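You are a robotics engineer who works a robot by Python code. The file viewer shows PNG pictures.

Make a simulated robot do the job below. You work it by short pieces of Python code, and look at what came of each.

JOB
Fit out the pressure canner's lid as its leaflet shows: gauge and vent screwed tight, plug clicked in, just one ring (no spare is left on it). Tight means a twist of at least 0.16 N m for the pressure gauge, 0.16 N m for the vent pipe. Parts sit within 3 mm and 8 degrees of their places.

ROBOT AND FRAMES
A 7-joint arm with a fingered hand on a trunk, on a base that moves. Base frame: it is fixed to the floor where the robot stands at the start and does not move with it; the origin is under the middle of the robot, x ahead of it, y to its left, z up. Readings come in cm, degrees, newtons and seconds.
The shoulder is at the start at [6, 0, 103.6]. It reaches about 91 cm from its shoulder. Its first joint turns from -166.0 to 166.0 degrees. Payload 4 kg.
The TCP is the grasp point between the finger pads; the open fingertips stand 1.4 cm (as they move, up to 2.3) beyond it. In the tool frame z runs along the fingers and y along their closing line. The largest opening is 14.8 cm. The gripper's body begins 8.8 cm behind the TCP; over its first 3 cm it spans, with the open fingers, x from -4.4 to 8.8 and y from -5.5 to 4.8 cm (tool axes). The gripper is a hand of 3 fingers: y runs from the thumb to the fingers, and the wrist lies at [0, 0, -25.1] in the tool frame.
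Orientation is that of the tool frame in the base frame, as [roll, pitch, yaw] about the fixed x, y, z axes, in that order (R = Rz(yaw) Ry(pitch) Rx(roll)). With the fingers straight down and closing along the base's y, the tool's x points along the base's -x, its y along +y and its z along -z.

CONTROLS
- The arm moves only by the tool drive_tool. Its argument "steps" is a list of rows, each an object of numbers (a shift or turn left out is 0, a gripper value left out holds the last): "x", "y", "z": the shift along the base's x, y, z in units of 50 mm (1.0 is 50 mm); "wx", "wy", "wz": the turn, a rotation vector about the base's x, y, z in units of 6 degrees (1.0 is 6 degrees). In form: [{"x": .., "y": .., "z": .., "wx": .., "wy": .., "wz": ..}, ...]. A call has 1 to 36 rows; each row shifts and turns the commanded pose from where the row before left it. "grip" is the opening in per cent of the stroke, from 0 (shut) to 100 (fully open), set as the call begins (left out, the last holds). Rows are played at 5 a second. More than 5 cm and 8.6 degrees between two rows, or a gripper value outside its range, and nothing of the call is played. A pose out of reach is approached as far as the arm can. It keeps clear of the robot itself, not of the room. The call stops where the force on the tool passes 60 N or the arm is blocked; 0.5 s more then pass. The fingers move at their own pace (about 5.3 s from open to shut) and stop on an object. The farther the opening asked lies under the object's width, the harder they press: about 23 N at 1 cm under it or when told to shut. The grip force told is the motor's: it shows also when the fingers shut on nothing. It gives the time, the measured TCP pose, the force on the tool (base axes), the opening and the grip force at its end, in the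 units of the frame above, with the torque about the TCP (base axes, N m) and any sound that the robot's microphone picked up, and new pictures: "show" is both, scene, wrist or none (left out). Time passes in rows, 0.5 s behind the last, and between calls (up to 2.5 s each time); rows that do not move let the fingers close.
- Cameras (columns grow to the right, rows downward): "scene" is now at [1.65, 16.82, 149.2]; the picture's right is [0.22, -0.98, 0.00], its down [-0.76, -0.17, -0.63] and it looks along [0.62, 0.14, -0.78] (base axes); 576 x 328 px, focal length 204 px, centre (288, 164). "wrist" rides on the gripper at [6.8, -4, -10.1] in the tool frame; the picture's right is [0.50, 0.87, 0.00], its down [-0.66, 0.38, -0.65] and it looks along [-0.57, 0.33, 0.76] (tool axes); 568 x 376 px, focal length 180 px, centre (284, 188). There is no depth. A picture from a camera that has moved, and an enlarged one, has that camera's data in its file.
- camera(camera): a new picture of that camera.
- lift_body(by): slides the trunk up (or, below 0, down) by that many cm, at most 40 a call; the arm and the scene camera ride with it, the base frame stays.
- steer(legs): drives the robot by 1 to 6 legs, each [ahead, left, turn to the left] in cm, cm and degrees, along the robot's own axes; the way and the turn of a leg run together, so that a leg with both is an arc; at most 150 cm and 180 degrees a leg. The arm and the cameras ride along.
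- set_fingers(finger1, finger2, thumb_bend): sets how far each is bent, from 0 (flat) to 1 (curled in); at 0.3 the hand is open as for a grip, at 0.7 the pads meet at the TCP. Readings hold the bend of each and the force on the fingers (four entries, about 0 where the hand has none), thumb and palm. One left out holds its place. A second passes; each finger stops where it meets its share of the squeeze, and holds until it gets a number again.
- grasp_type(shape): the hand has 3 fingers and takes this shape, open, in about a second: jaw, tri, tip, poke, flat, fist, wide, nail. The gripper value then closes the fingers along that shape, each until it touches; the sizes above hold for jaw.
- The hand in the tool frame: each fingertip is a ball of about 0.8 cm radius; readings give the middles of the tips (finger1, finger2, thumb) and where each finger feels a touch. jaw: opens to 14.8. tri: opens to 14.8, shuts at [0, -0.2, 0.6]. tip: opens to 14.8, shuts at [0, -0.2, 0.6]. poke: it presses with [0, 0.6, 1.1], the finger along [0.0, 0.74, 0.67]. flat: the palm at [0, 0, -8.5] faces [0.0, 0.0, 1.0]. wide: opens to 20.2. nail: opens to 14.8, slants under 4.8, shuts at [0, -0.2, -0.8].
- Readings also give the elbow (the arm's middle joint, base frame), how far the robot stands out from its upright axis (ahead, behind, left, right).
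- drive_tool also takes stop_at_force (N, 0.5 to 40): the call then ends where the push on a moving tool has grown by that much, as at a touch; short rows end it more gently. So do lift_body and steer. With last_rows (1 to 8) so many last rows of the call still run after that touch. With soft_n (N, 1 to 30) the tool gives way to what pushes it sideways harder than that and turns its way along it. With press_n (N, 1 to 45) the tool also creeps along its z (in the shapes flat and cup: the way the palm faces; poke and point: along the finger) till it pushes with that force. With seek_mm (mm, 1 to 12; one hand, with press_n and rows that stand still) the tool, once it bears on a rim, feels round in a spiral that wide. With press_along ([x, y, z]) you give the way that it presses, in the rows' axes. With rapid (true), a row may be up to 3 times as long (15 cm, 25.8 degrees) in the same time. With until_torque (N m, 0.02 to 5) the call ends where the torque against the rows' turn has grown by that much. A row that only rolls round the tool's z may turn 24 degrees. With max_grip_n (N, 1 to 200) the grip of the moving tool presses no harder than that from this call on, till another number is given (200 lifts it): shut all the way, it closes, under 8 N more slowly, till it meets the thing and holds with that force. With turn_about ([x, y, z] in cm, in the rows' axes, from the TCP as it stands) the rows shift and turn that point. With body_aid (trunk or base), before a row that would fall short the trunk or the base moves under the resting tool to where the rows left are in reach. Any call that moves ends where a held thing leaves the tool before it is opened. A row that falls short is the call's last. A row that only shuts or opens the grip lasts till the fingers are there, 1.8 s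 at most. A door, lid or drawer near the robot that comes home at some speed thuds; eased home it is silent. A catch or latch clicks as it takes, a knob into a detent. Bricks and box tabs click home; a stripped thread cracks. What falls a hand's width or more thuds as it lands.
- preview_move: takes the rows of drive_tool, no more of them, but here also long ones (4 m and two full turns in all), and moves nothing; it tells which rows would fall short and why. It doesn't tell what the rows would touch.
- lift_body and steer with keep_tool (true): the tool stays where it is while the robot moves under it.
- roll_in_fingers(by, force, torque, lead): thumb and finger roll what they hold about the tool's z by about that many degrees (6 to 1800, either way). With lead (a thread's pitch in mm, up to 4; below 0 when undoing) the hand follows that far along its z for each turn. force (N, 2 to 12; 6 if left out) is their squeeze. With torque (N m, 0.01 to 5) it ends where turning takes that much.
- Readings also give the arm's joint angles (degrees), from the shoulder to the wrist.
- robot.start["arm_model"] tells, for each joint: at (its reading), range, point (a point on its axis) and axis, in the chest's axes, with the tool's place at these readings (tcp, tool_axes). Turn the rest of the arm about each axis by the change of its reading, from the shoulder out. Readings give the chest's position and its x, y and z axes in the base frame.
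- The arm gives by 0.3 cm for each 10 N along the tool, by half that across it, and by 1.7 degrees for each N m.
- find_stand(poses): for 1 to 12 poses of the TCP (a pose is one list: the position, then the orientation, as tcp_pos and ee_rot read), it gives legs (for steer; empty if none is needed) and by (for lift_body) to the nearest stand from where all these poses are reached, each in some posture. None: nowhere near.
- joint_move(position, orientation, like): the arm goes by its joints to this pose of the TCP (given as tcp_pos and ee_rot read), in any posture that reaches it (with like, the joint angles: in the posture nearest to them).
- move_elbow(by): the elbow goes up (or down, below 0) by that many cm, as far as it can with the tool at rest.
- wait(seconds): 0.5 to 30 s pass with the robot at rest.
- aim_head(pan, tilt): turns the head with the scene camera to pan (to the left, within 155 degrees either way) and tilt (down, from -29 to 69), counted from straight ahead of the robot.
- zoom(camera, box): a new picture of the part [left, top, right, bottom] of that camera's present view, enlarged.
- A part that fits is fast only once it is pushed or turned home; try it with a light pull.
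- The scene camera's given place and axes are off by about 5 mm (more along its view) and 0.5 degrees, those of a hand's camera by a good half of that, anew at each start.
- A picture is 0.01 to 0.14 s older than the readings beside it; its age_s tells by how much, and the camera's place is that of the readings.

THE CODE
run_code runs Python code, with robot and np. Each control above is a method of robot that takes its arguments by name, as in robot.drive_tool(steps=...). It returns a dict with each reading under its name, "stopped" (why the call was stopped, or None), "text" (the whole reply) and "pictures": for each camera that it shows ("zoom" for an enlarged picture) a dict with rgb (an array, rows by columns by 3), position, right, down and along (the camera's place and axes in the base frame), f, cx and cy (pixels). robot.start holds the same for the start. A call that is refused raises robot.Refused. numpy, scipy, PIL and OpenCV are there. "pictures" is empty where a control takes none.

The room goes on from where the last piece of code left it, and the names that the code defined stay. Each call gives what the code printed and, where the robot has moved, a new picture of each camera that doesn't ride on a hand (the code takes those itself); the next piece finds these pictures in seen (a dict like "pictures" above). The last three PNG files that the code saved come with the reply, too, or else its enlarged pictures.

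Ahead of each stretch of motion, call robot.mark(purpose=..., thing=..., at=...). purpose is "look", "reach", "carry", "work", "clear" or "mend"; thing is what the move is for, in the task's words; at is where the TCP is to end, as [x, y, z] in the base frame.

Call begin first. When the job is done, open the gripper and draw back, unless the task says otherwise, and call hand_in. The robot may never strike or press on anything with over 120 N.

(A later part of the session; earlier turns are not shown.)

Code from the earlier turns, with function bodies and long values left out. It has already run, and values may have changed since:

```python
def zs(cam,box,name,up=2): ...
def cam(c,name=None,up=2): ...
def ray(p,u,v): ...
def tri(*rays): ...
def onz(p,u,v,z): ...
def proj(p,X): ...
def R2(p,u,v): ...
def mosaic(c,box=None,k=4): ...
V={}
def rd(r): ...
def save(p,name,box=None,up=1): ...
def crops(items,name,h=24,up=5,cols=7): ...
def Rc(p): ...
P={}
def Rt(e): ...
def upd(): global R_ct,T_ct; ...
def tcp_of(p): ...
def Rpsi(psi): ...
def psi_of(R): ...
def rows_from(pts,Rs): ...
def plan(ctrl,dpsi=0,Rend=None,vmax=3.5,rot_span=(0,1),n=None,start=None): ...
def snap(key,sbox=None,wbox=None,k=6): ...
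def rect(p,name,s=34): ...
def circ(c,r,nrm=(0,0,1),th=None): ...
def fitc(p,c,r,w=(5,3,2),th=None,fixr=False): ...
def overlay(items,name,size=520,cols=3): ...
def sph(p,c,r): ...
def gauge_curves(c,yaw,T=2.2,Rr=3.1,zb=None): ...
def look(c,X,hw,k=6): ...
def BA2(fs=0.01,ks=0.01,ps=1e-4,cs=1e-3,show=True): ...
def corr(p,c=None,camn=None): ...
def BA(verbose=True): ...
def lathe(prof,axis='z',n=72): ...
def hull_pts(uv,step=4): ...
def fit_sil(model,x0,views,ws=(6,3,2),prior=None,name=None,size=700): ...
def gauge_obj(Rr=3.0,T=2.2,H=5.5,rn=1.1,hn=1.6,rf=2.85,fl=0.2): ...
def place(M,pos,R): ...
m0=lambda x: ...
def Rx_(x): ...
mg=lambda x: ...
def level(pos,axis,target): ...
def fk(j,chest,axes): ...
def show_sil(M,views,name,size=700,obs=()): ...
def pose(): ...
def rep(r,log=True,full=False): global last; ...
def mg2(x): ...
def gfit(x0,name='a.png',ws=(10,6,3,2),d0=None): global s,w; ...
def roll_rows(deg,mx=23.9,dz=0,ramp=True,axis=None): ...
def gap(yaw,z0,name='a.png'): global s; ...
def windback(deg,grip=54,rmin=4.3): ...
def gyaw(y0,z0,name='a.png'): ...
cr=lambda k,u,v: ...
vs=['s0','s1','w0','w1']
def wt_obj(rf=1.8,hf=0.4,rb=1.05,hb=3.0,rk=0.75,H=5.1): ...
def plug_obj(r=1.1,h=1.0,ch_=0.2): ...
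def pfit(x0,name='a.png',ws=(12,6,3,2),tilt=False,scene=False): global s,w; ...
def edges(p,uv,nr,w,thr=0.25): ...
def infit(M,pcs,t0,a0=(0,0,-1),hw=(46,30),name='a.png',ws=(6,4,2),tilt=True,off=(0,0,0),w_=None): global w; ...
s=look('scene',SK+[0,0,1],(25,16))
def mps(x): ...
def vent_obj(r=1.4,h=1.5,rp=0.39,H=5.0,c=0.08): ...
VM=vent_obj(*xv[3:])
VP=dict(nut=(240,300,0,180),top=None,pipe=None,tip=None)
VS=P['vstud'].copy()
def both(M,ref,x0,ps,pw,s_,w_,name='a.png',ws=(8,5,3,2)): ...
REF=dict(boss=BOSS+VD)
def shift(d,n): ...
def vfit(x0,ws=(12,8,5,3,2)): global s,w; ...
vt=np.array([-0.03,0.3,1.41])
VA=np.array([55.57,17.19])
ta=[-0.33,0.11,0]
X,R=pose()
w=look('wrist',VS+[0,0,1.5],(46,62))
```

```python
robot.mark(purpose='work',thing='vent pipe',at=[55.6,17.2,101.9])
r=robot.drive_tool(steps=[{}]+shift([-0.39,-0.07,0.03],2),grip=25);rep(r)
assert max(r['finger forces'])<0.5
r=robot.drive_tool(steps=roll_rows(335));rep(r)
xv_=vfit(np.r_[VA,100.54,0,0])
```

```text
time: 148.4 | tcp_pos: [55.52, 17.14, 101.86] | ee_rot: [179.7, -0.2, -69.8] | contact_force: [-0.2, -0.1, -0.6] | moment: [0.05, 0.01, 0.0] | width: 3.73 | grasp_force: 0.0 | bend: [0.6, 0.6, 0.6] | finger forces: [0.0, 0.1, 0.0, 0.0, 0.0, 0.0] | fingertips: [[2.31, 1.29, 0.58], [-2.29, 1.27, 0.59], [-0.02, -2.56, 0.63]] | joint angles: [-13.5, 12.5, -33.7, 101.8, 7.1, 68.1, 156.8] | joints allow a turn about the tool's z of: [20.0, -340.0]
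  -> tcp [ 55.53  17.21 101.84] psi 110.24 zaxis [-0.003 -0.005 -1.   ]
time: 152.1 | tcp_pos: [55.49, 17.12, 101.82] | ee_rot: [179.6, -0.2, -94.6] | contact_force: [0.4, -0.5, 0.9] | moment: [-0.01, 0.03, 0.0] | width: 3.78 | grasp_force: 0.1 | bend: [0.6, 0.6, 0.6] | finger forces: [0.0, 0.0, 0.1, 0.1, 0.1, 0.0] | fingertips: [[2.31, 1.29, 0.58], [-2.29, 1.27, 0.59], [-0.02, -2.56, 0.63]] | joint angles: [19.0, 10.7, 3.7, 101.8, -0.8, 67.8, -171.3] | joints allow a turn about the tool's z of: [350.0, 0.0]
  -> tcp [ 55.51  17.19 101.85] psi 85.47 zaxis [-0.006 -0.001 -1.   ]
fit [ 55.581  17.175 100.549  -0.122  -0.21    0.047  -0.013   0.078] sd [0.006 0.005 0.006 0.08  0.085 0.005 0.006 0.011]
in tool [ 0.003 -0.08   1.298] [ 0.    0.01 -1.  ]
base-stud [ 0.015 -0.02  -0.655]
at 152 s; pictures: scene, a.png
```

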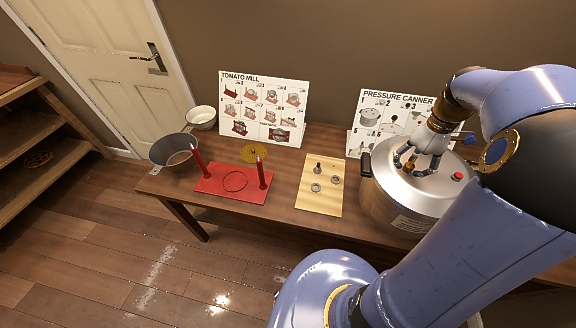

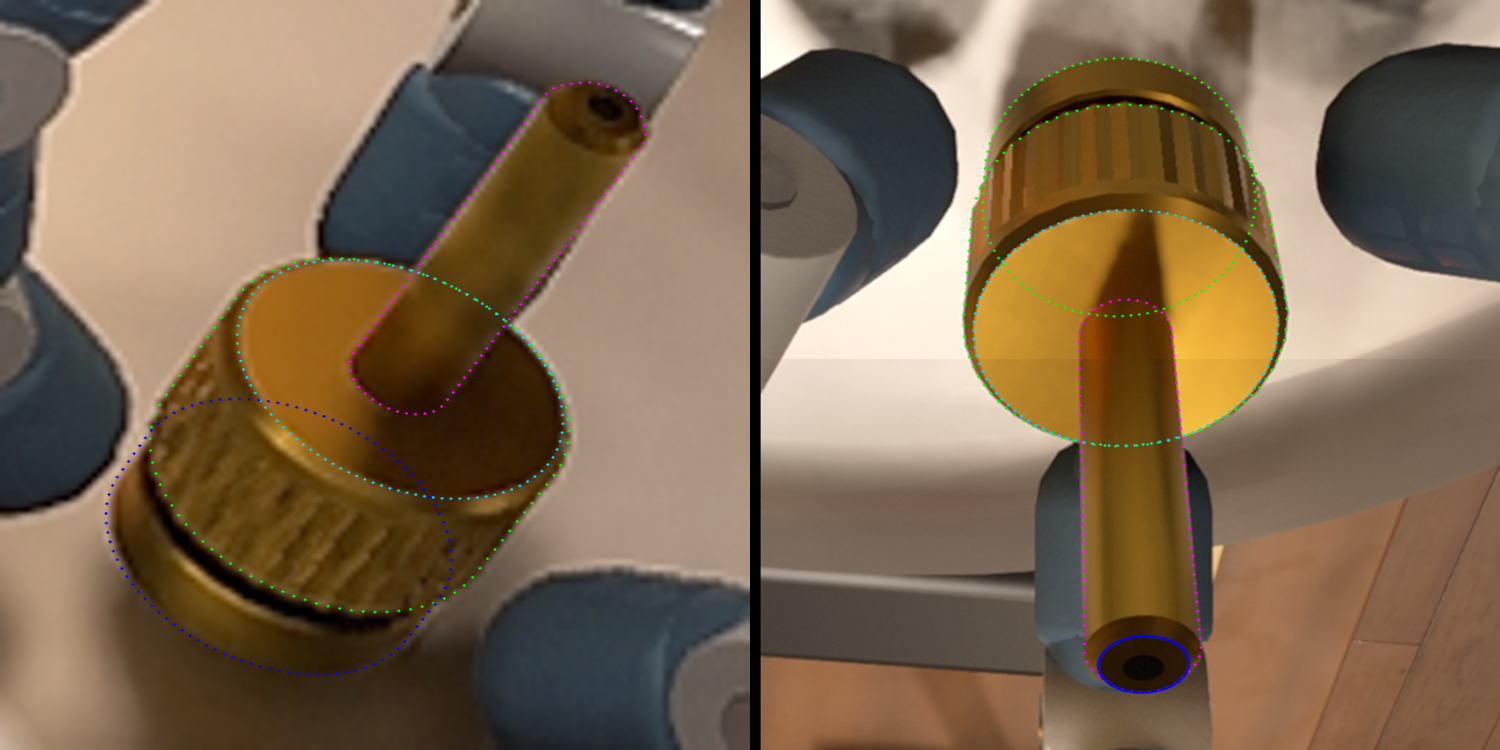

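```python
def stroke(first=None,deg=340,mx=18,n=10):
    r=robot.drive_tool(steps=[first or {}]+[{}]*3,grip=0,max_grip_n=n)
    print('grip',r['finger forces'],r['contact_force'],r['fingertips'])
    assert min(r['finger forces'][0],r['finger forces'][1],r['finger forces'][4])>3
    r=robot.drive_tool(steps=roll_rows(-deg,mx=mx,dz=-0.125*deg/360),until_torque=0.2);rep(r);return r
def back(deg=340):
    r=robot.drive_tool(steps=[{}],grip=24);assert max(r['finger forces'])<0.5
    rep(robot.drive_tool(steps=roll_rows(deg)))
for i in range(2):
    r=stroke(dict(x=0.06/5,z=0.05/5) if i==0 else None)
    if r['stopped']: break
    back()
xv_=vfit(np.r_[VA,100.32,0,0])
```

```text
grip [7.7, 7.2, 0.0, 0.0, 9.5, 0.0] [1.4, -0.9, -0.6] [[1.67, 1.02, 0.59], [-1.67, 0.89, 0.55], [0.08, -1.82, 0.51]]
time: 158.8 | tcp_pos: [55.57, 17.26, 101.75] | ee_rot: [179.8, -0.1, -74.8] | contact_force: [2.0, 1.8, 3.7] | moment: [0.02, -0.03, 0.03] | width: 2.22 | grasp_force: 9.8 | bend: [0.64, 0.65, 0.65] | finger forces: [9.4, 9.2, 0.0, 0.0, 11.3, 0.0] | fingertips: [[1.72, 0.92, 0.51], [-1.67, 0.89, 0.55], [-0.01, -1.87, 0.61]] | touch: [[1.28, 0.75, 0.46], [-1.11, 0.72, 0.55], [-0.05, -1.29, 0.59]] | joint angles: [-14.2, 12.8, -34.6, 101.8, 7.5, 67.9, 161.6] | joints allow a turn about the tool's z of: [10.0, -340.0]
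  -> tcp [ 55.62  17.25 101.75] psi 105.16 zaxis [-0.003 -0.004 -1.   ]
time: 164.4 | tcp_pos: [55.48, 17.21, 101.89] | ee_rot: [179.8, 0.2, -94.5] | contact_force: [0.1, -0.1, -0.1] | moment: [-0.04, -0.02, 0.0] | width: 3.55 | grasp_force: 0.0 | bend: [0.6, 0.61, 0.6] | finger forces: [0.1, 0.0, 0.0, 0.0, 0.0, 0.1] | fingertips: [[2.27, 1.4, 0.63], [-2.23, 1.33, 0.53], [0.07, -2.63, 0.57]] | joint angles: [19.3, 10.7, 3.9, 101.8, -0.6, 67.6, -171.4] | joints allow a turn about the tool's z of: [350.0, 0.0]
  -> tcp [ 55.52  17.23 101.82] psi 85.44 zaxis [-0.002  0.003 -1.   ]
grip [7.6, 6.1, 0.1, 0.0, 8.5, 0.1] [1.3, 0.2, 0.8] [[1.77, 0.96, 0.61], [-1.63, 0.9, 0.5], [-0.05, -2.03, 0.6]]
time: 170.6 | tcp_pos: [55.7, 17.24, 101.58] | ee_rot: [179.8, 0.2, -74.7] | contact_force: [-0.9, 0.8, 3.1] | moment: [0.02, -0.04, 0.03] | width: 2.36 | grasp_force: 10.3 | bend: [0.64, 0.65, 0.64] | finger forces: [10.1, 9.0, 0.0, 0.0, 11.0, 0.1] | fingertips: [[1.77, 0.96, 0.61], [-1.44, 0.91, 0.55], [0.01, -1.95, 0.6]] | touch: [[1.27, 0.57, 0.63], [-1.12, 0.61, 0.43], [0.05, -1.32, 0.62]] | joint angles: [-14.3, 12.9, -35.1, 102.0, 8.2, 67.7, 160.8] | joints allow a turn about the tool's z of: [10.0, -340.0]
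  -> tcp [ 55.65  17.24 101.61] psi 105.30 zaxis [-0.005  0.003 -1.   ]
time: 175.3 | tcp_pos: [55.53, 17.14, 101.52] | ee_rot: [179.8, -0.2, -94.5] | contact_force: [-0.8, -0.1, 0.9] | moment: [-0.01, -0.03, -0.02] | width: 3.42 | grasp_force: 0.2 | bend: [0.6, 0.61, 0.61] | finger forces: [0.0, 0.1, 0.0, 0.1, 0.1, 0.1] | fingertips: [[2.19, 1.32, 0.64], [-2.21, 1.35, 0.65], [-0.03, -2.52, 0.63]] | joint angles: [19.3, 10.9, 4.0, 102.1, -1.0, 67.3, -171.2] | joints allow a turn about the tool's z of: [350.0, 0.0]
  -> tcp [ 55.54  17.16 101.54] psi 85.50 zaxis [-0.004 -0.002 -1.   ]
fit [ 55.586  17.189 100.305  -0.029  -0.155  -0.028   0.04    0.092] sd [0.006 0.006 0.006 0.078 0.068 0.006 0.007 0.011]
in tool [-0.035 -0.052  1.234] [ 0.002  0.007 -1.   ]
base-stud [ 0.02  -0.006 -0.899]
at 175 s; pictures: scene, a.png
```

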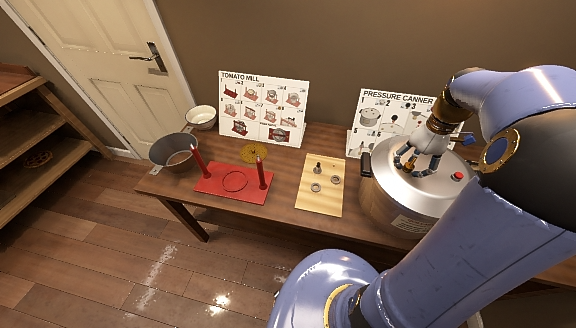

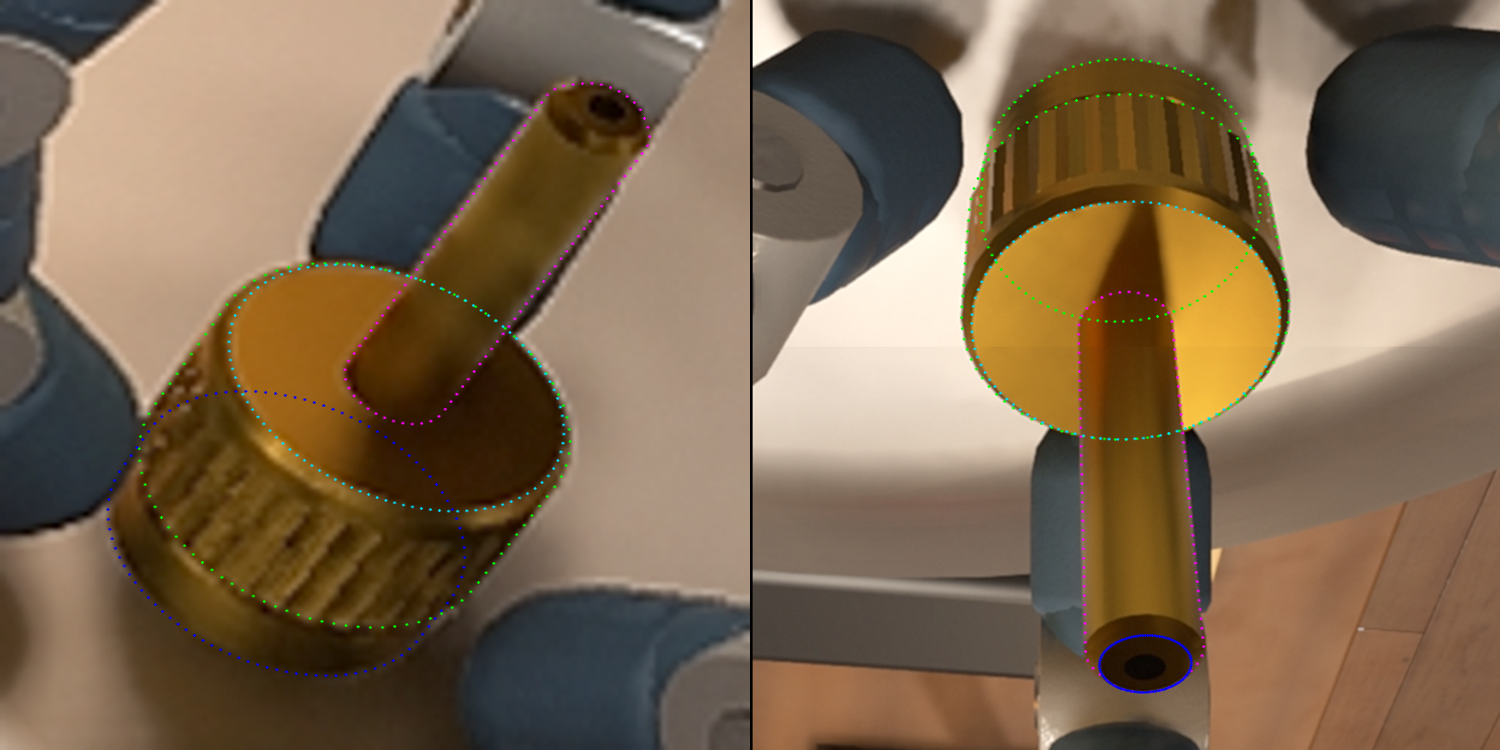

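```python
r=stroke(dict(x=0.03/5,z=0.05/5),mx=10,n=11)
w=look('wrist',VS+[0,0,1.5],(46,62));save(w,'a.png',up=1.2)
```

```text
grip [9.6, 9.4, 0.1, 0.1, 10.6, 0.0] [1.7, -0.3, -0.1] [[1.71, 1.03, 0.68], [-1.68, 0.9, 0.54], [0.04, -1.72, 0.54]]
time: 184.2 | tcp_pos: [55.67, 17.18, 101.51] | ee_rot: [179.8, 0.1, -74.6] | contact_force: [2.4, 0.1, -0.4] | moment: [0.03, -0.05, 0.0] | width: 2.08 | grasp_force: 10.8 | bend: [0.64, 0.64, 0.65] | finger forces: [9.9, 10.0, 0.0, 0.0, 11.5, 0.0] | fingertips: [[1.62, 1.08, 0.58], [-1.68, 0.9, 0.54], [0.04, -1.72, 0.54]] | touch: [[1.14, 0.8, 0.55], [-1.24, 0.85, 0.6], [-0.01, -1.37, 0.6]] | joint angles: [-11.1, 12.6, -31.3, 102.1, 7.0, 67.5, 161.7] | joints allow a turn about the tool's z of: [10.0, -340.0]
  -> tcp [ 55.64  17.12 101.43] psi 105.30 zaxis [-0.004  0.001 -1.   ]
at 184 s; pictures: scene, a.png
```

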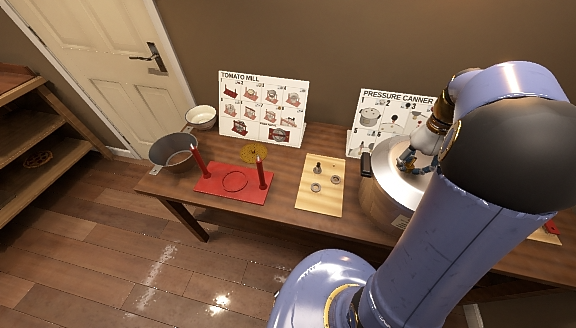

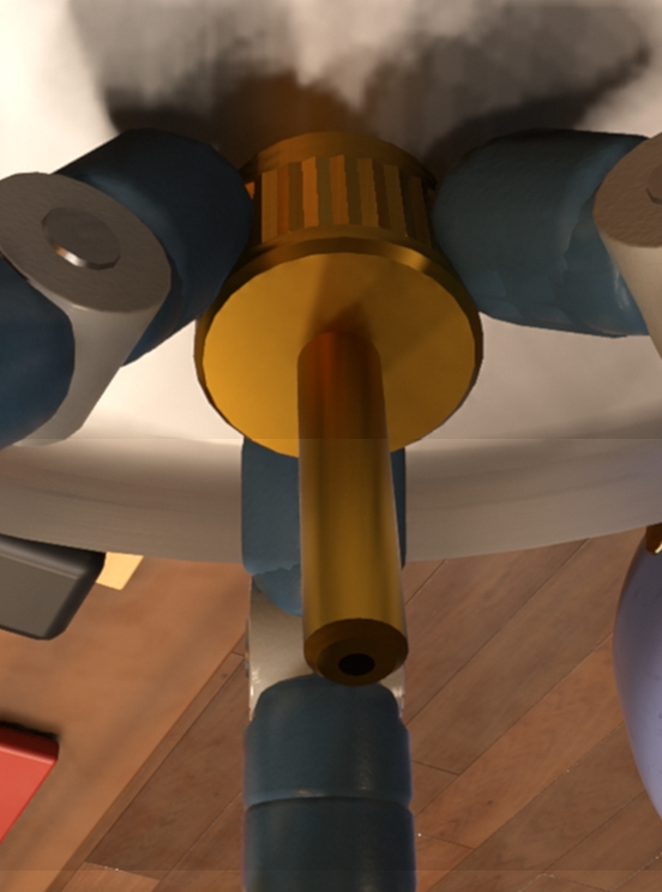

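```python
back(290)
r=robot.drive_tool(steps=[dict(z=0.05/5)]+[{}]*4,grip=0,max_grip_n=16);rep(r)
r=robot.drive_tool(steps=[dict(wz=-7/6,z=-0.002/5)]*8+[dict(wz=-4/6,z=-0.001/5)]*24,until_torque=0.22);rep(r)
w=look('wrist',VS+[0,0,1.5],(46,62));save(w,'a.png',up=1.2)
```

```text
time: 188.5 | tcp_pos: [55.68, 17.07, 101.49] | ee_rot: [179.6, -0.3, -144.4] | contact_force: [-0.1, -0.2, 0.4] | moment: [-0.01, 0.01, -0.01] | width: 3.3 | grasp_force: 0.0 | bend: [0.6, 0.6, 0.61] | finger forces: [0.0, 0.0, 0.0, 0.1, 0.0, 0.0] | fingertips: [[2.15, 1.27, 0.61], [-2.19, 1.27, 0.57], [-0.01, -2.59, 0.71]] | joint angles: [16.9, 11.2, 1.0, 101.7, 0.1, 67.6, -122.4] | joints allow a turn about the tool's z of: [300.0, -50.0]
  -> tcp [ 55.65  17.11 101.51] psi 35.63 zaxis [-0.008  0.004 -1.   ]
time: 190.3 | tcp_pos: [55.79, 17.17, 101.5] | ee_rot: [179.7, -0.1, -144.6] | contact_force: [1.2, -0.9, 0.7] | mean force: [1.06, -1.48, 0.09] | moment: [0.0, 0.02, -0.03] | width: 2.13 | grasp_force: 16.1 | bend: [0.64, 0.64, 0.65] | finger forces: [13.9, 14.0, 0.0, 0.1, 15.6, 0.0] | fingertips: [[1.72, 0.97, 0.65], [-1.64, 0.86, 0.61], [0.04, -1.85, 0.58]] | touch: [[1.2, 0.84, 0.45], [-1.2, 0.78, 0.56], [-0.03, -1.32, 0.59]] | joint angles: [16.9, 11.2, 1.0, 101.7, 0.1, 67.4, -122.1] | joints allow a turn about the tool's z of: [300.0, -50.0]
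  -> tcp [ 55.71  17.14 101.51] psi 35.38 zaxis [-0.007  0.003 -1.   ]
time: 195.5 | tcp_pos: [55.61, 17.03, 101.48] | ee_rot: [-180.0, 0.0, 122.3] | contact_force: [-0.9, -1.4, -0.9] | moment: [0.0, -0.02, 0.26] | width: 2.19 | grasp_force: 15.7 | bend: [0.64, 0.64, 0.64] | finger forces: [16.5, 15.1, 0.0, 0.0, 15.1, 0.0] | fingertips: [[1.69, 0.92, 0.47], [-1.57, 1.01, 0.61], [0.04, -1.85, 0.58]] | touch: [[1.21, 0.83, 0.52], [-1.1, 0.73, 0.53], [0.0, -1.3, 0.59]] | joint angles: [8.8, 10.8, -8.1, 102.4, 1.7, 66.8, -30.4] | joints allow a turn about the tool's z of: [210.0, -140.0] | stopped in row 18: the torque grew by the amount asked; the commanded pose is now the measured one
  -> tcp [ 55.56  17.1  101.49] psi -57.72 zaxis [ 0.001  0.    -1.   ]
at 195 s; pictures: scene, a.png
```

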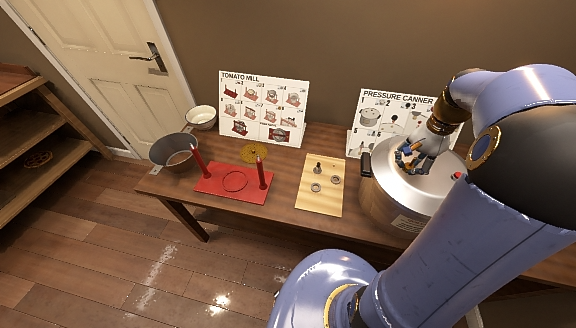

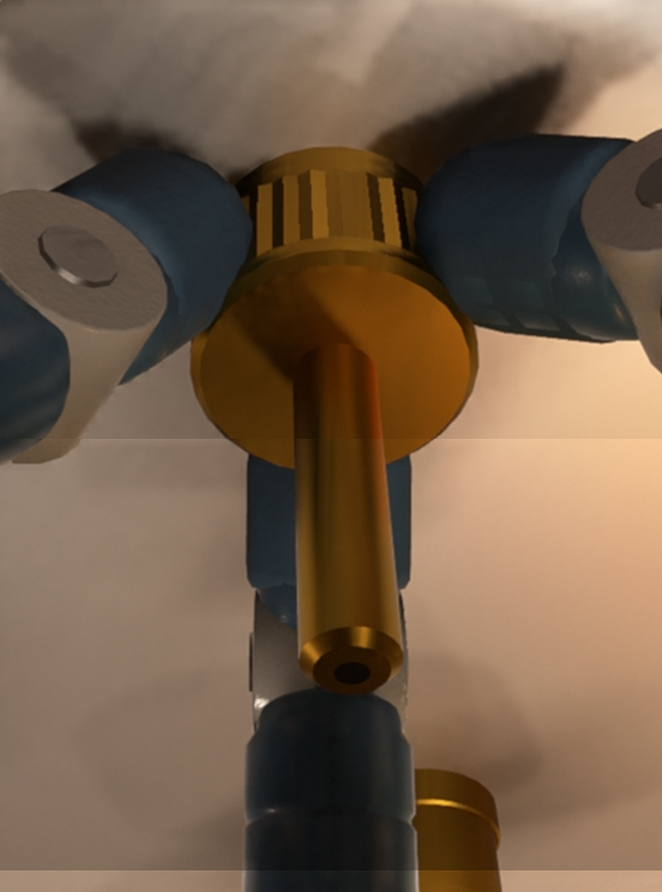

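```python
def wt_obj(rf=1.9,hf=0.44,rb=1.09,hb=3.03,rk=0.79,H=5.09,c=0.19): return dict(fl=lathe([(rf,0),(rf,hf)]),ft=lathe([(rf,hf)]),body=lathe([(rb,hf),(rb,hb-c),(rb-c,hb)]),knob=lathe([(rk,hb),(rk,H-c),(rk-c,H)]),ktop=lathe([(rk-c,H)]))
xw=fit_sil(lambda x:place(wt_obj(*x[3:]),x[:3],np.eye(3)),np.r_[P['weight'][:2],77.03,1.9,.44,1.09,3.03,.79,5.09],[(V[k],dict(fl=None,ft=None,body=None,knob=None,ktop=None)) for k in vs+['w2']],ws=(3,2))
WM=wt_obj(*xw[3:]);WT=xw[:3].copy()
robot.mark(purpose='clear',thing='vent pipe',at=[55.6,17.1,101.5])
r=robot.drive_tool(steps=[{}],grip=24);rep(r);assert max(r['finger forces'])<0.5
xv_=vfit(np.r_[VA,100.16,0,0]);VB=xv_[:3].copy()
X,R=pose();T=np.r_[WT[:2],WT[2]+4.45]
rows=plan([[X[0],X[1],108],[X[0],X[1],118],[56,34,114],[T[0],T[1],112],[T[0],T[1],98],[T[0],T[1],92],T],dpsi=-60-psi_of(R),Rend=Rpsi(-60),rot_span=(0.3,0.8),vmax=3.6)
print(plan.pts.round(1));t=robot.preview_move(steps=rows)['text'];print(t)
```

```text
fit [57.679 45.408 77.051  1.912  0.449  1.091  3.046  0.793  5.157] sd [0.001 0.001 0.011 0.001 0.014 0.002 0.016 0.001 0.013]
time: 196.7 | tcp_pos: [55.65, 17.05, 101.48] | ee_rot: [180.0, -0.1, 122.0] | contact_force: [-0.1, 0.0, -0.4] | mean force: [-0.51, -0.52, 0.18] | moment: [-0.01, -0.01, 0.0] | width: 3.48 | grasp_force: 0.0 | bend: [0.61, 0.6, 0.61] | finger forces: [0.1, 0.0, 0.0, 0.0, 0.0, 0.1] | fingertips: [[2.23, 1.26, 0.61], [-2.2, 1.31, 0.58], [-0.01, -2.61, 0.61]] | joint angles: [8.8, 10.9, -8.2, 102.4, 1.7, 66.8, -30.1] | joints allow a turn about the tool's z of: [210.0, -140.0]
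  -> tcp [ 55.59  17.06 101.45] psi -58.07 zaxis [-0.     0.001 -1.   ]
fit [ 55.322  17.205 100.394  -1.288  -2.741   0.022   0.095   0.101] sd [0.024 0.009 0.029 0.078 0.101 0.021 0.009 0.03 ]
in tool [ 0.263 -0.15   1.059] [ 0.045 -0.028 -0.999]
base-stud [-0.244  0.01  -0.81 ]
[[ 55.6  17.1 101.5]
 [ 55.6  17.1 101.8]
 [ 55.6  17.1 102.7]
 [ 55.6  17.2 104.3]
 [ 55.6  17.6 106.5]
 [ 55.7  18.9 109. ]
 [ 55.8  21.5 111.2]
 [ 56.   24.9 112.1]
 [ 56.2  28.3 112.2]
 [ 56.4  31.7 111.4]
 [ 56.7  35.  110.1]
 [ 56.9  37.9 108.2]
 [ 57.1  40.4 105.8]
 [ 57.3  42.3 102.9]
 [ 57.5  43.7  99.7]
 [ 57.6  44.6  96.3]
 [ 57.6  45.1  92.9]
 [ 57.7  45.3  89.4]
 [ 57.7  45.4  86.6]
 [ 57.7  45.4  84.4]
 [ 57.7  45.4  82.8]
 [ 57.7  45.4  81.8]
 [ 57.7  45.4  81.5]]
every row is in reach
fingertips at the last pose, as now bent (base frame): [[57.6, 48.0, 80.9], [59.9, 44.3, 80.9], [55.4, 44.2, 80.9]]
at 197 s; pictures: scene, a.png
```

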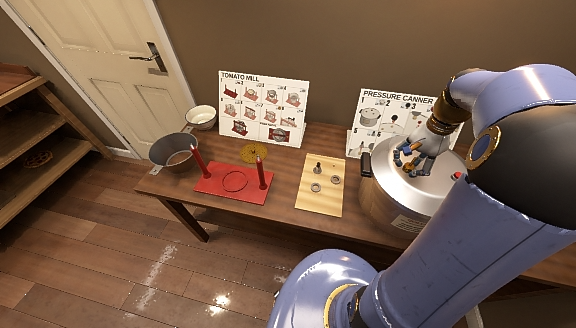

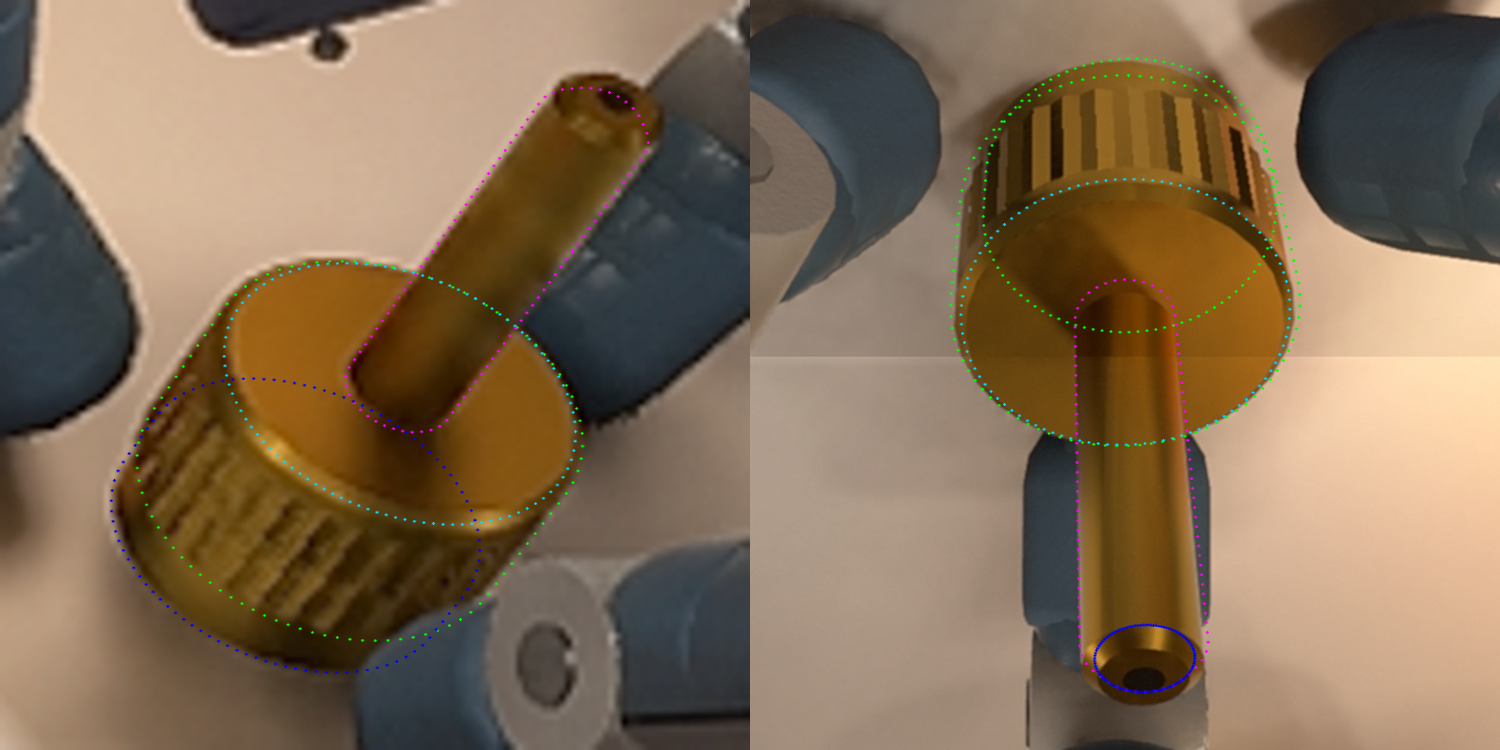

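```python
VB=np.array([55.58,17.185,100.155]);VTIP=VB+[0,0,4.962]
robot.mark(purpose='reach',thing='weight',at=T.round(1).tolist())
rep(robot.drive_tool(steps=rows));print(T)
X,R=pose()
WP=dict(fl=(160,380),ft=(150,390),body=None,knob=None,ktop=None)
wt,wa=infit(WM,WP,R.T@(WT-X),hw=(46,55),off=(0,0,-2.5),ws=(10,6,3,2),tilt=False)
```

```text
time: 201.6 | tcp_pos: [57.9, 45.36, 81.56] | ee_rot: [179.8, 0.2, 120.2] | contact_force: [1.1, 0.9, 1.0] | moment: [0.04, -0.01, -0.02] | width: 3.51 | grasp_force: 0.0 | bend: [0.61, 0.6, 0.61] | finger forces: [0.0, 0.0, 0.0, 0.0, 0.1, 0.0] | fingertips: [[2.22, 1.41, 0.65], [-2.2, 1.31, 0.58], [-0.01, -2.61, 0.61]] | joint angles: [-15.1, 44.4, 1.7, 86.5, -2.0, 48.9, 6.7] | joints allow a turn about the tool's z of: [200.0, -210.0]
  -> tcp [57.87 45.41 81.48] psi -59.80 zaxis [ 0.006 -0.002 -1.   ]
[57.679 45.408 81.501]
fit [57.72  45.443 76.983 -0.127 -0.429] sd [0.006 0.003 0.008 0.001 0.001]
in tool [ 0.071 -0.114  4.285] axis [-0.  0. -1.]
at 202 s; pictures: scene, a.png
```

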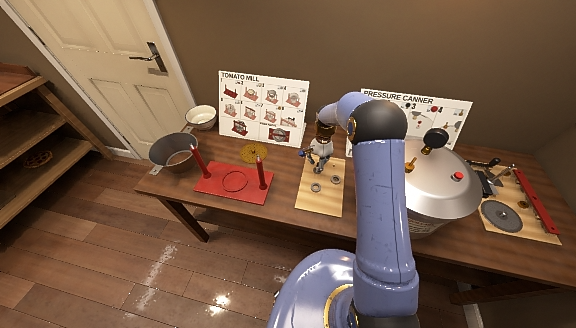

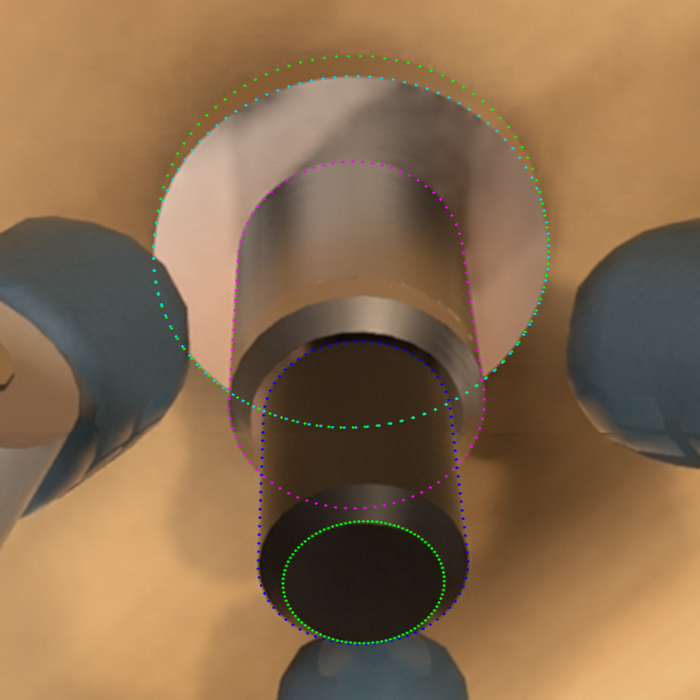

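```python
X,R=pose();d=R@np.array([wt[0],wt[1],-0.22])
rep(robot.drive_tool(steps=shift(d,2)+[{}]*6,grip=0,max_grip_n=7))
WP=dict(fl=(200,340),ft=(200,340),body=(200,340),knob=(-10,190),ktop=None)
wt,wa=infit(WM,WP,[0,0.05,4.5],hw=(46,55),off=(0,0,-2.5),ws=(14,10,6,3,2))
```

```text
time: 203.2 | tcp_pos: [57.76, 45.5, 81.8] | ee_rot: [179.8, 0.2, 120.2] | contact_force: [0.1, 0.3, 0.0] | mean force: [-0.26, -0.39, 0.33] | moment: [-0.02, -0.02, 0.02] | width: 0.8 | grasp_force: 4.6 | bend: [0.67, 0.66, 0.69] | finger forces: [3.6, 6.7, 0.0, 0.0, 6.5, 0.1] | fingertips: [[1.21, 0.68, 0.62], [-1.32, 0.87, 0.68], [-0.04, -1.15, 0.68]] | touch: [[0.64, 0.52, 0.61], [-0.77, 0.51, 0.75], [-0.07, -0.5, 0.78]] | joint angles: [-15.3, 44.0, 1.7, 86.8, -2.0, 49.0, 6.9] | joints allow a turn about the tool's z of: [200.0, -210.0]
  -> tcp [57.64 45.49 81.76] psi -59.83 zaxis [ 0.005 -0.002 -1.   ]
fit [57.719 45.527 77.069  0.226  0.416] sd [0.007 0.005 0.015 0.065 0.096]
in tool [-0.06   0.259  4.617] axis [-0.013  0.008 -1.   ]
at 203 s; pictures: scene, a.png
```

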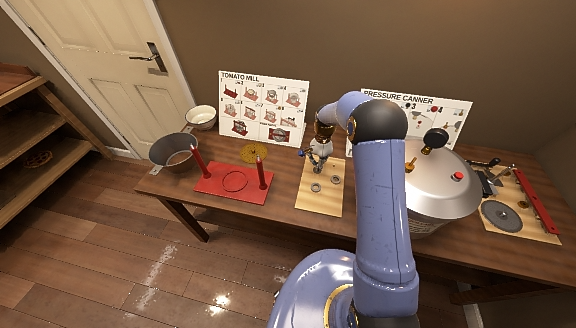

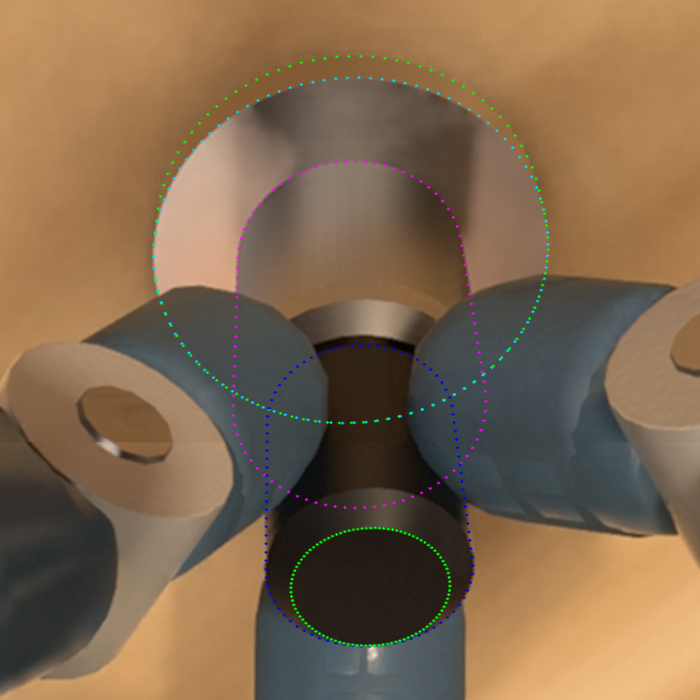

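```python
X,R=pose();T=VTIP+[0,0,1.3]-Rpsi(70)@wt
rows=plan([[X[0],X[1],102],[X[0]-1,X[1]-2,116],[55,28,118],[T[0],T[1],117],T],dpsi=130,Rend=Rpsi(70),rot_span=(0.2,0.95),vmax=3.2)
print(plan.pts.round(1));t=robot.preview_move(steps=rows)['text'];print(t);assert t.startswith('every')
robot.mark(purpose='carry',thing='weight',at=T.round(1).tolist())
rep(robot.drive_tool(steps=rows,max_grip_n=8));print(T)
X,R=pose()
V['w9']=look('wrist',X+R@wt+[0,0,0.5],(46,62));V['s9']=look('scene',VTIP+[0,0,1.5],(45,27))
save(V['w9'],'b.png',up=1.2);save(V['s9'],'c.png',up=2)
```

```text
[[ 57.6  45.5  81.8]
 [ 57.6  45.5  82. ]
 [ 57.6  45.5  82.8]
 [ 57.6  45.5  84.1]
 [ 57.6  45.4  85.8]
 [ 57.6  45.4  88.1]
 [ 57.5  45.2  90.9]
 [ 57.5  44.9  94. ]
 [ 57.4  44.5  97. ]
 [ 57.2  43.8 100. ]
 [ 57.1  42.8 102.9]
 [ 56.9  41.6 105.7]
 [ 56.7  40.  108.3]
 [ 56.5  37.9 110.5]
 [ 56.3  35.6 112.5]
 [ 56.1  32.9 113.9]
 [ 55.9  30.  115. ]
 [ 55.8  27.  115.5]
 [ 55.7  24.  115.6]
 [ 55.7  21.2 115.2]
 [ 55.7  19.1 114.3]
 [ 55.8  17.8 113.2]
 [ 55.8  17.2 112. ]
 [ 55.8  17.  111.3]
 [ 55.8  17.  111. ]]
every row is in reach
fingertips at the last pose, as now bent (base frame): [[54.6, 16.2, 110.4], [55.3, 18.6, 110.3], [56.7, 16.7, 110.3]]
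time: 208.3 | tcp_pos: [55.66, 16.96, 111.19] | ee_rot: [-179.9, -0.4, -109.8] | contact_force: [0.9, -0.5, -0.5] | moment: [-0.03, 0.01, 0.0] | width: 0.81 | grasp_force: 8.3 | bend: [0.68, 0.66, 0.69] | finger forces: [5.1, 9.5, 0.1, 0.0, 9.4, 0.0] | fingertips: [[1.07, 0.67, 0.48], [-1.31, 0.69, 0.7], [0.01, -1.2, 0.7]] | touch: [[0.57, 0.54, 0.66], [-0.9, 0.6, 0.75], [-0.12, -0.62, 0.64]] | joint angles: [26.0, 8.8, 11.7, 87.7, -2.1, 83.8, -155.1] | joints allow a turn about the tool's z of: [330.0, -20.0]
  -> tcp [ 55.68  17.01 111.2 ] psi 70.15 zaxis [-0.002 -0.005 -1.   ]
[ 55.803  17.04  111.034]
at 208 s; pictures: scene, b.png, c.png
```

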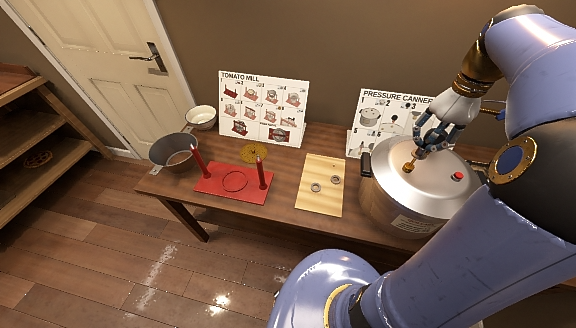

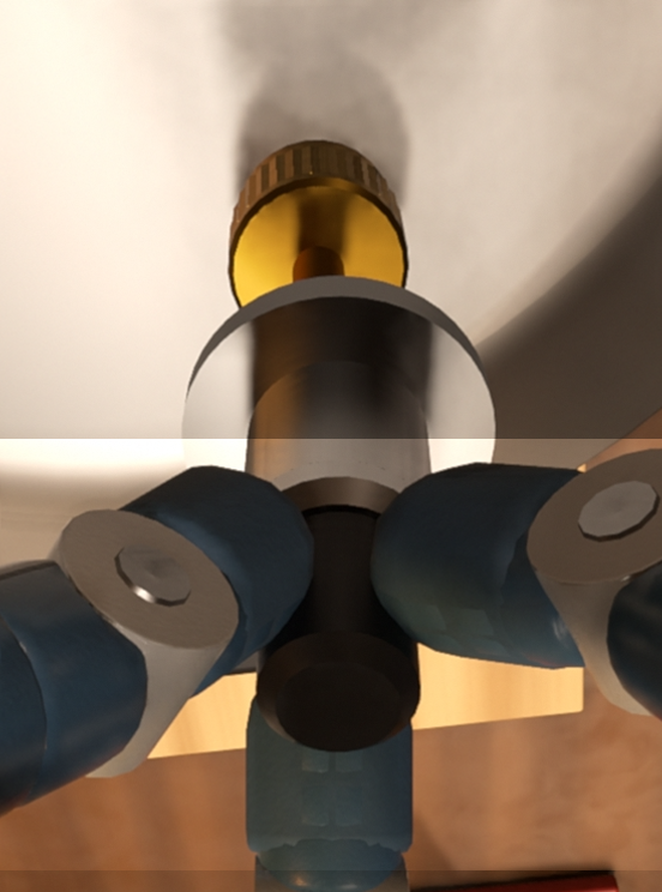

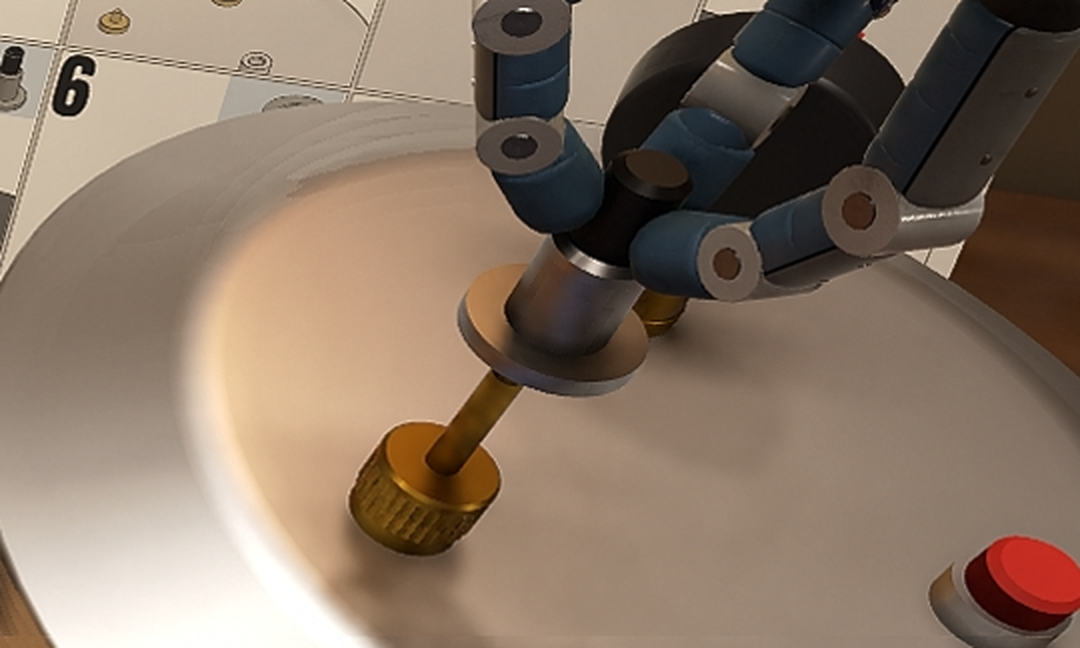

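```python
REFV={k:v+VB for k,v in VM.items()}
WS=dict(fl=None,ft=None,body=(10,220),ktop=None,top=None,pipe=(20,220),nut=(190,400))
WW=dict(fl=(180,370),ft=(180,370),knob=(-10,190),ktop=None,top=(160,380),nut=(170,370))
kt,e=tri(cr('w9',339/1.2,706/1.2),cr('s9',655/2,174/2));print(kt,e)
xw_,a=both(WM,REFV,np.r_[kt-[0,0,5.157],0,0],WS,WW,V['s9'],V['w9'],ws=(10,7,5,3,2));print(xw_[:3]-VTIP,a)
```

```text
[ 55.529  17.319 111.646] [0.018, 0.018]
fit [ 55.496  17.067 106.568  -2.878   1.498  -0.093   0.034  -0.049] sd [0.005 0.004 0.006 0.08  0.044 0.004 0.006 0.014]
in tool [-0.011  0.196  4.63 ] [-0.051 -0.008 -0.999]
[-0.084 -0.118  1.451] [0.026 0.05  0.998]
at 208 s; pictures: a.png
```

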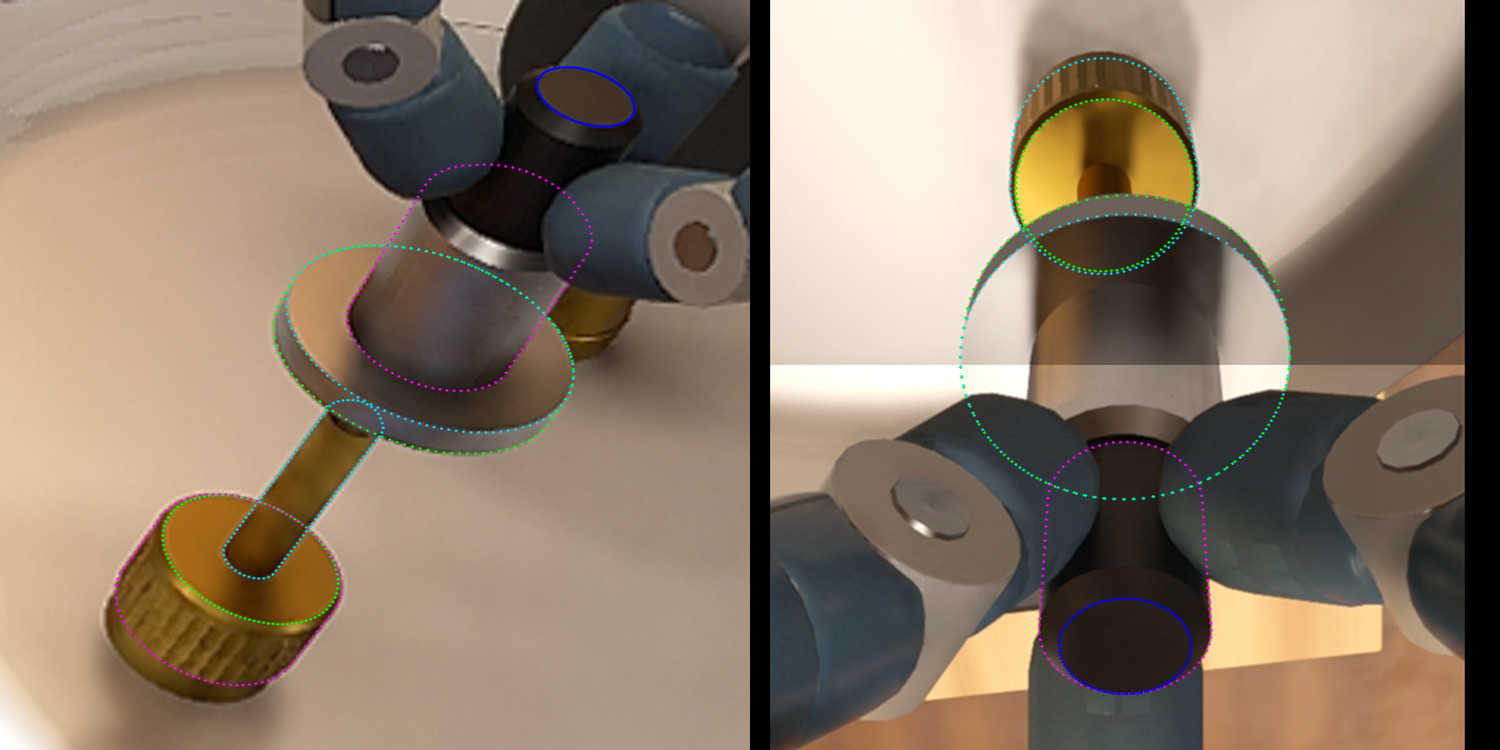

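```python
T,RT=level(xw_[:3],a,VTIP+[0,0,0.3])
robot.mark(purpose='carry',thing='weight',at=(T-[0,0,3]).round(1).tolist())
rep(robot.drive_tool(steps=plan([T+[0,0,0.5],T],Rend=RT,n=4)))
def wfit(x0,ws=(12,8,5,3,2),ww=None):
    global w,s
    w=look('wrist',x0[:3]+[0,0,0.5],(46,62));s=look('scene',VTIP+[0,0,1],(45,27))
    x,a=both(WM,REFV,x0,WS,ww or WW,s,w,ws=ws);print('base-tip',x[:3]-VTIP,a);return x,a
X,R=pose();wt=np.array([-0.01,0.2,4.63])
WW.update(top=(200,340),nut=(190,350))
xw_,a=wfit(np.r_[X+R@wt,0,0])
```

```text
time: 209.6 | tcp_pos: [55.65, 16.92, 109.73] | ee_rot: [-179.5, 2.8, -109.8] | contact_force: [-0.2, 0.6, -0.3] | moment: [0.0, 0.0, -0.03] | width: 0.81 | grasp_force: 7.6 | bend: [0.67, 0.66, 0.69] | finger forces: [5.3, 9.4, 0.1, 0.0, 9.5, 0.1] | fingertips: [[1.2, 0.58, 0.5], [-1.31, 0.69, 0.7], [0.01, -1.2, 0.7]] | touch: [[0.64, 0.35, 0.56], [-0.91, 0.51, 0.72], [-0.16, -0.61, 0.7]] | joint angles: [27.5, 7.5, 11.2, 91.8, 0.9, 79.3, -157.4] | joints allow a turn about the tool's z of: [330.0, -10.0]
  -> tcp [ 55.66  17.   109.82] psi 70.15 zaxis [ 0.025  0.043 -0.999]
fit [ 55.432  17.264 105.299  -0.214  -0.024   0.09    0.075  -0.018] sd [0.007 0.005 0.007 0.077 0.041 0.007 0.007 0.014]
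in tool [0.047 0.342 4.524] [-0.052 -0.007 -0.999]
base-tip [-0.148  0.079  0.182] [-0.     0.004  1.   ]
at 210 s; pictures: scene, a.png
```

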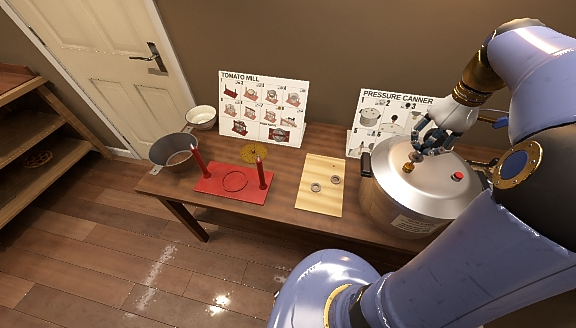

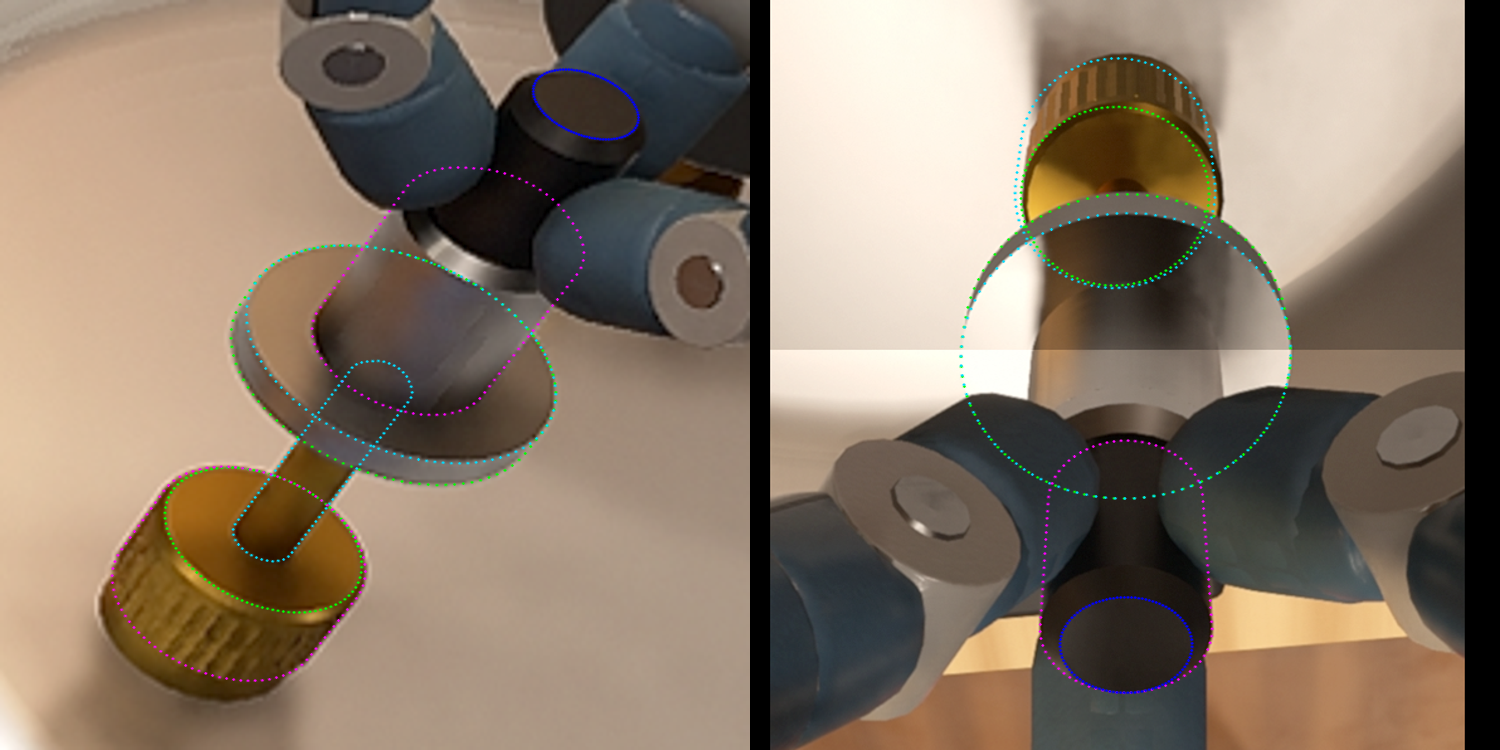

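```python
x0=xw_.copy();x0[0]+=0.09;x0[5]-=0.09;x0[2]-=0.06;x0[7]+=0.06
xw_,a=both(WM,REFV,x0,WS,{**WW,'top':(170,370),'nut':(170,215,325,370)},s,w,ws=(5,3,2),name='b.png');d=VTIP-xw_[:3];print(-d,a)
assert np.hypot(d[0],d[1])<0.2
rows=shift([d[0]*.8,d[1]*.8,0],1)+[dict(z=-0.15/5)]*4+[dict(z=-0.3/5)]*6+[dict(z=-0.2/5)]*7
rep(robot.drive_tool(steps=rows,stop_at_force=3.5))
X,R=pose()
xw_,a=wfit(np.r_[X+R@wt,0,0],ww={k:v for k,v in WW.items() if k not in('top','nut')})
```

```text
fit [ 55.542  17.245 105.212  -0.177  -0.007  -0.019   0.087   0.081] sd [0.005 0.004 0.006 0.076 0.042 0.004 0.006 0.013]
in tool [0.033 0.233 4.613] [-0.051 -0.007 -0.999]
[-0.038  0.06   0.095] [-0.     0.003  1.   ]
time: 213.1 | tcp_pos: [55.73, 16.87, 107.19] | ee_rot: [-179.5, 2.7, -109.8] | contact_force: [0.5, 0.5, 0.2] | moment: [-0.01, -0.02, -0.02] | width: 0.82 | grasp_force: 8.3 | bend: [0.67, 0.66, 0.69] | finger forces: [5.2, 10.4, 0.0, 0.0, 9.9, 0.0] | fingertips: [[1.2, 0.67, 0.51], [-1.31, 0.69, 0.7], [0.05, -1.12, 0.6]] | touch: [[0.6, 0.5, 0.6], [-0.96, 0.48, 0.56], [-0.05, -0.54, 0.61]] | joint angles: [27.5, 8.0, 11.0, 95.7, 0.8, 74.8, -157.6] | joints allow a turn about the tool's z of: [330.0, -10.0] | stopped in row 15: the force on the tool changed by as much as was asked; the commanded pose now lies on the row's line, as far along as the tool got
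  -> tcp [ 55.76  16.87 107.23] psi 70.15 zaxis [ 0.024  0.042 -0.999]
fit [ 55.607  17.143 102.597  -0.045  -0.229  -0.014   0.006  -0.013] sd [0.06  0.014 0.051 0.077 0.043 0.06  0.016 0.052]
in tool [0.018 0.273 4.638] [-0.047 -0.005 -0.999]
base-tip [ 0.027 -0.042 -2.52 ] [-0.004  0.001  1.   ]
at 213 s; pictures: scene, b.png, a.png
```

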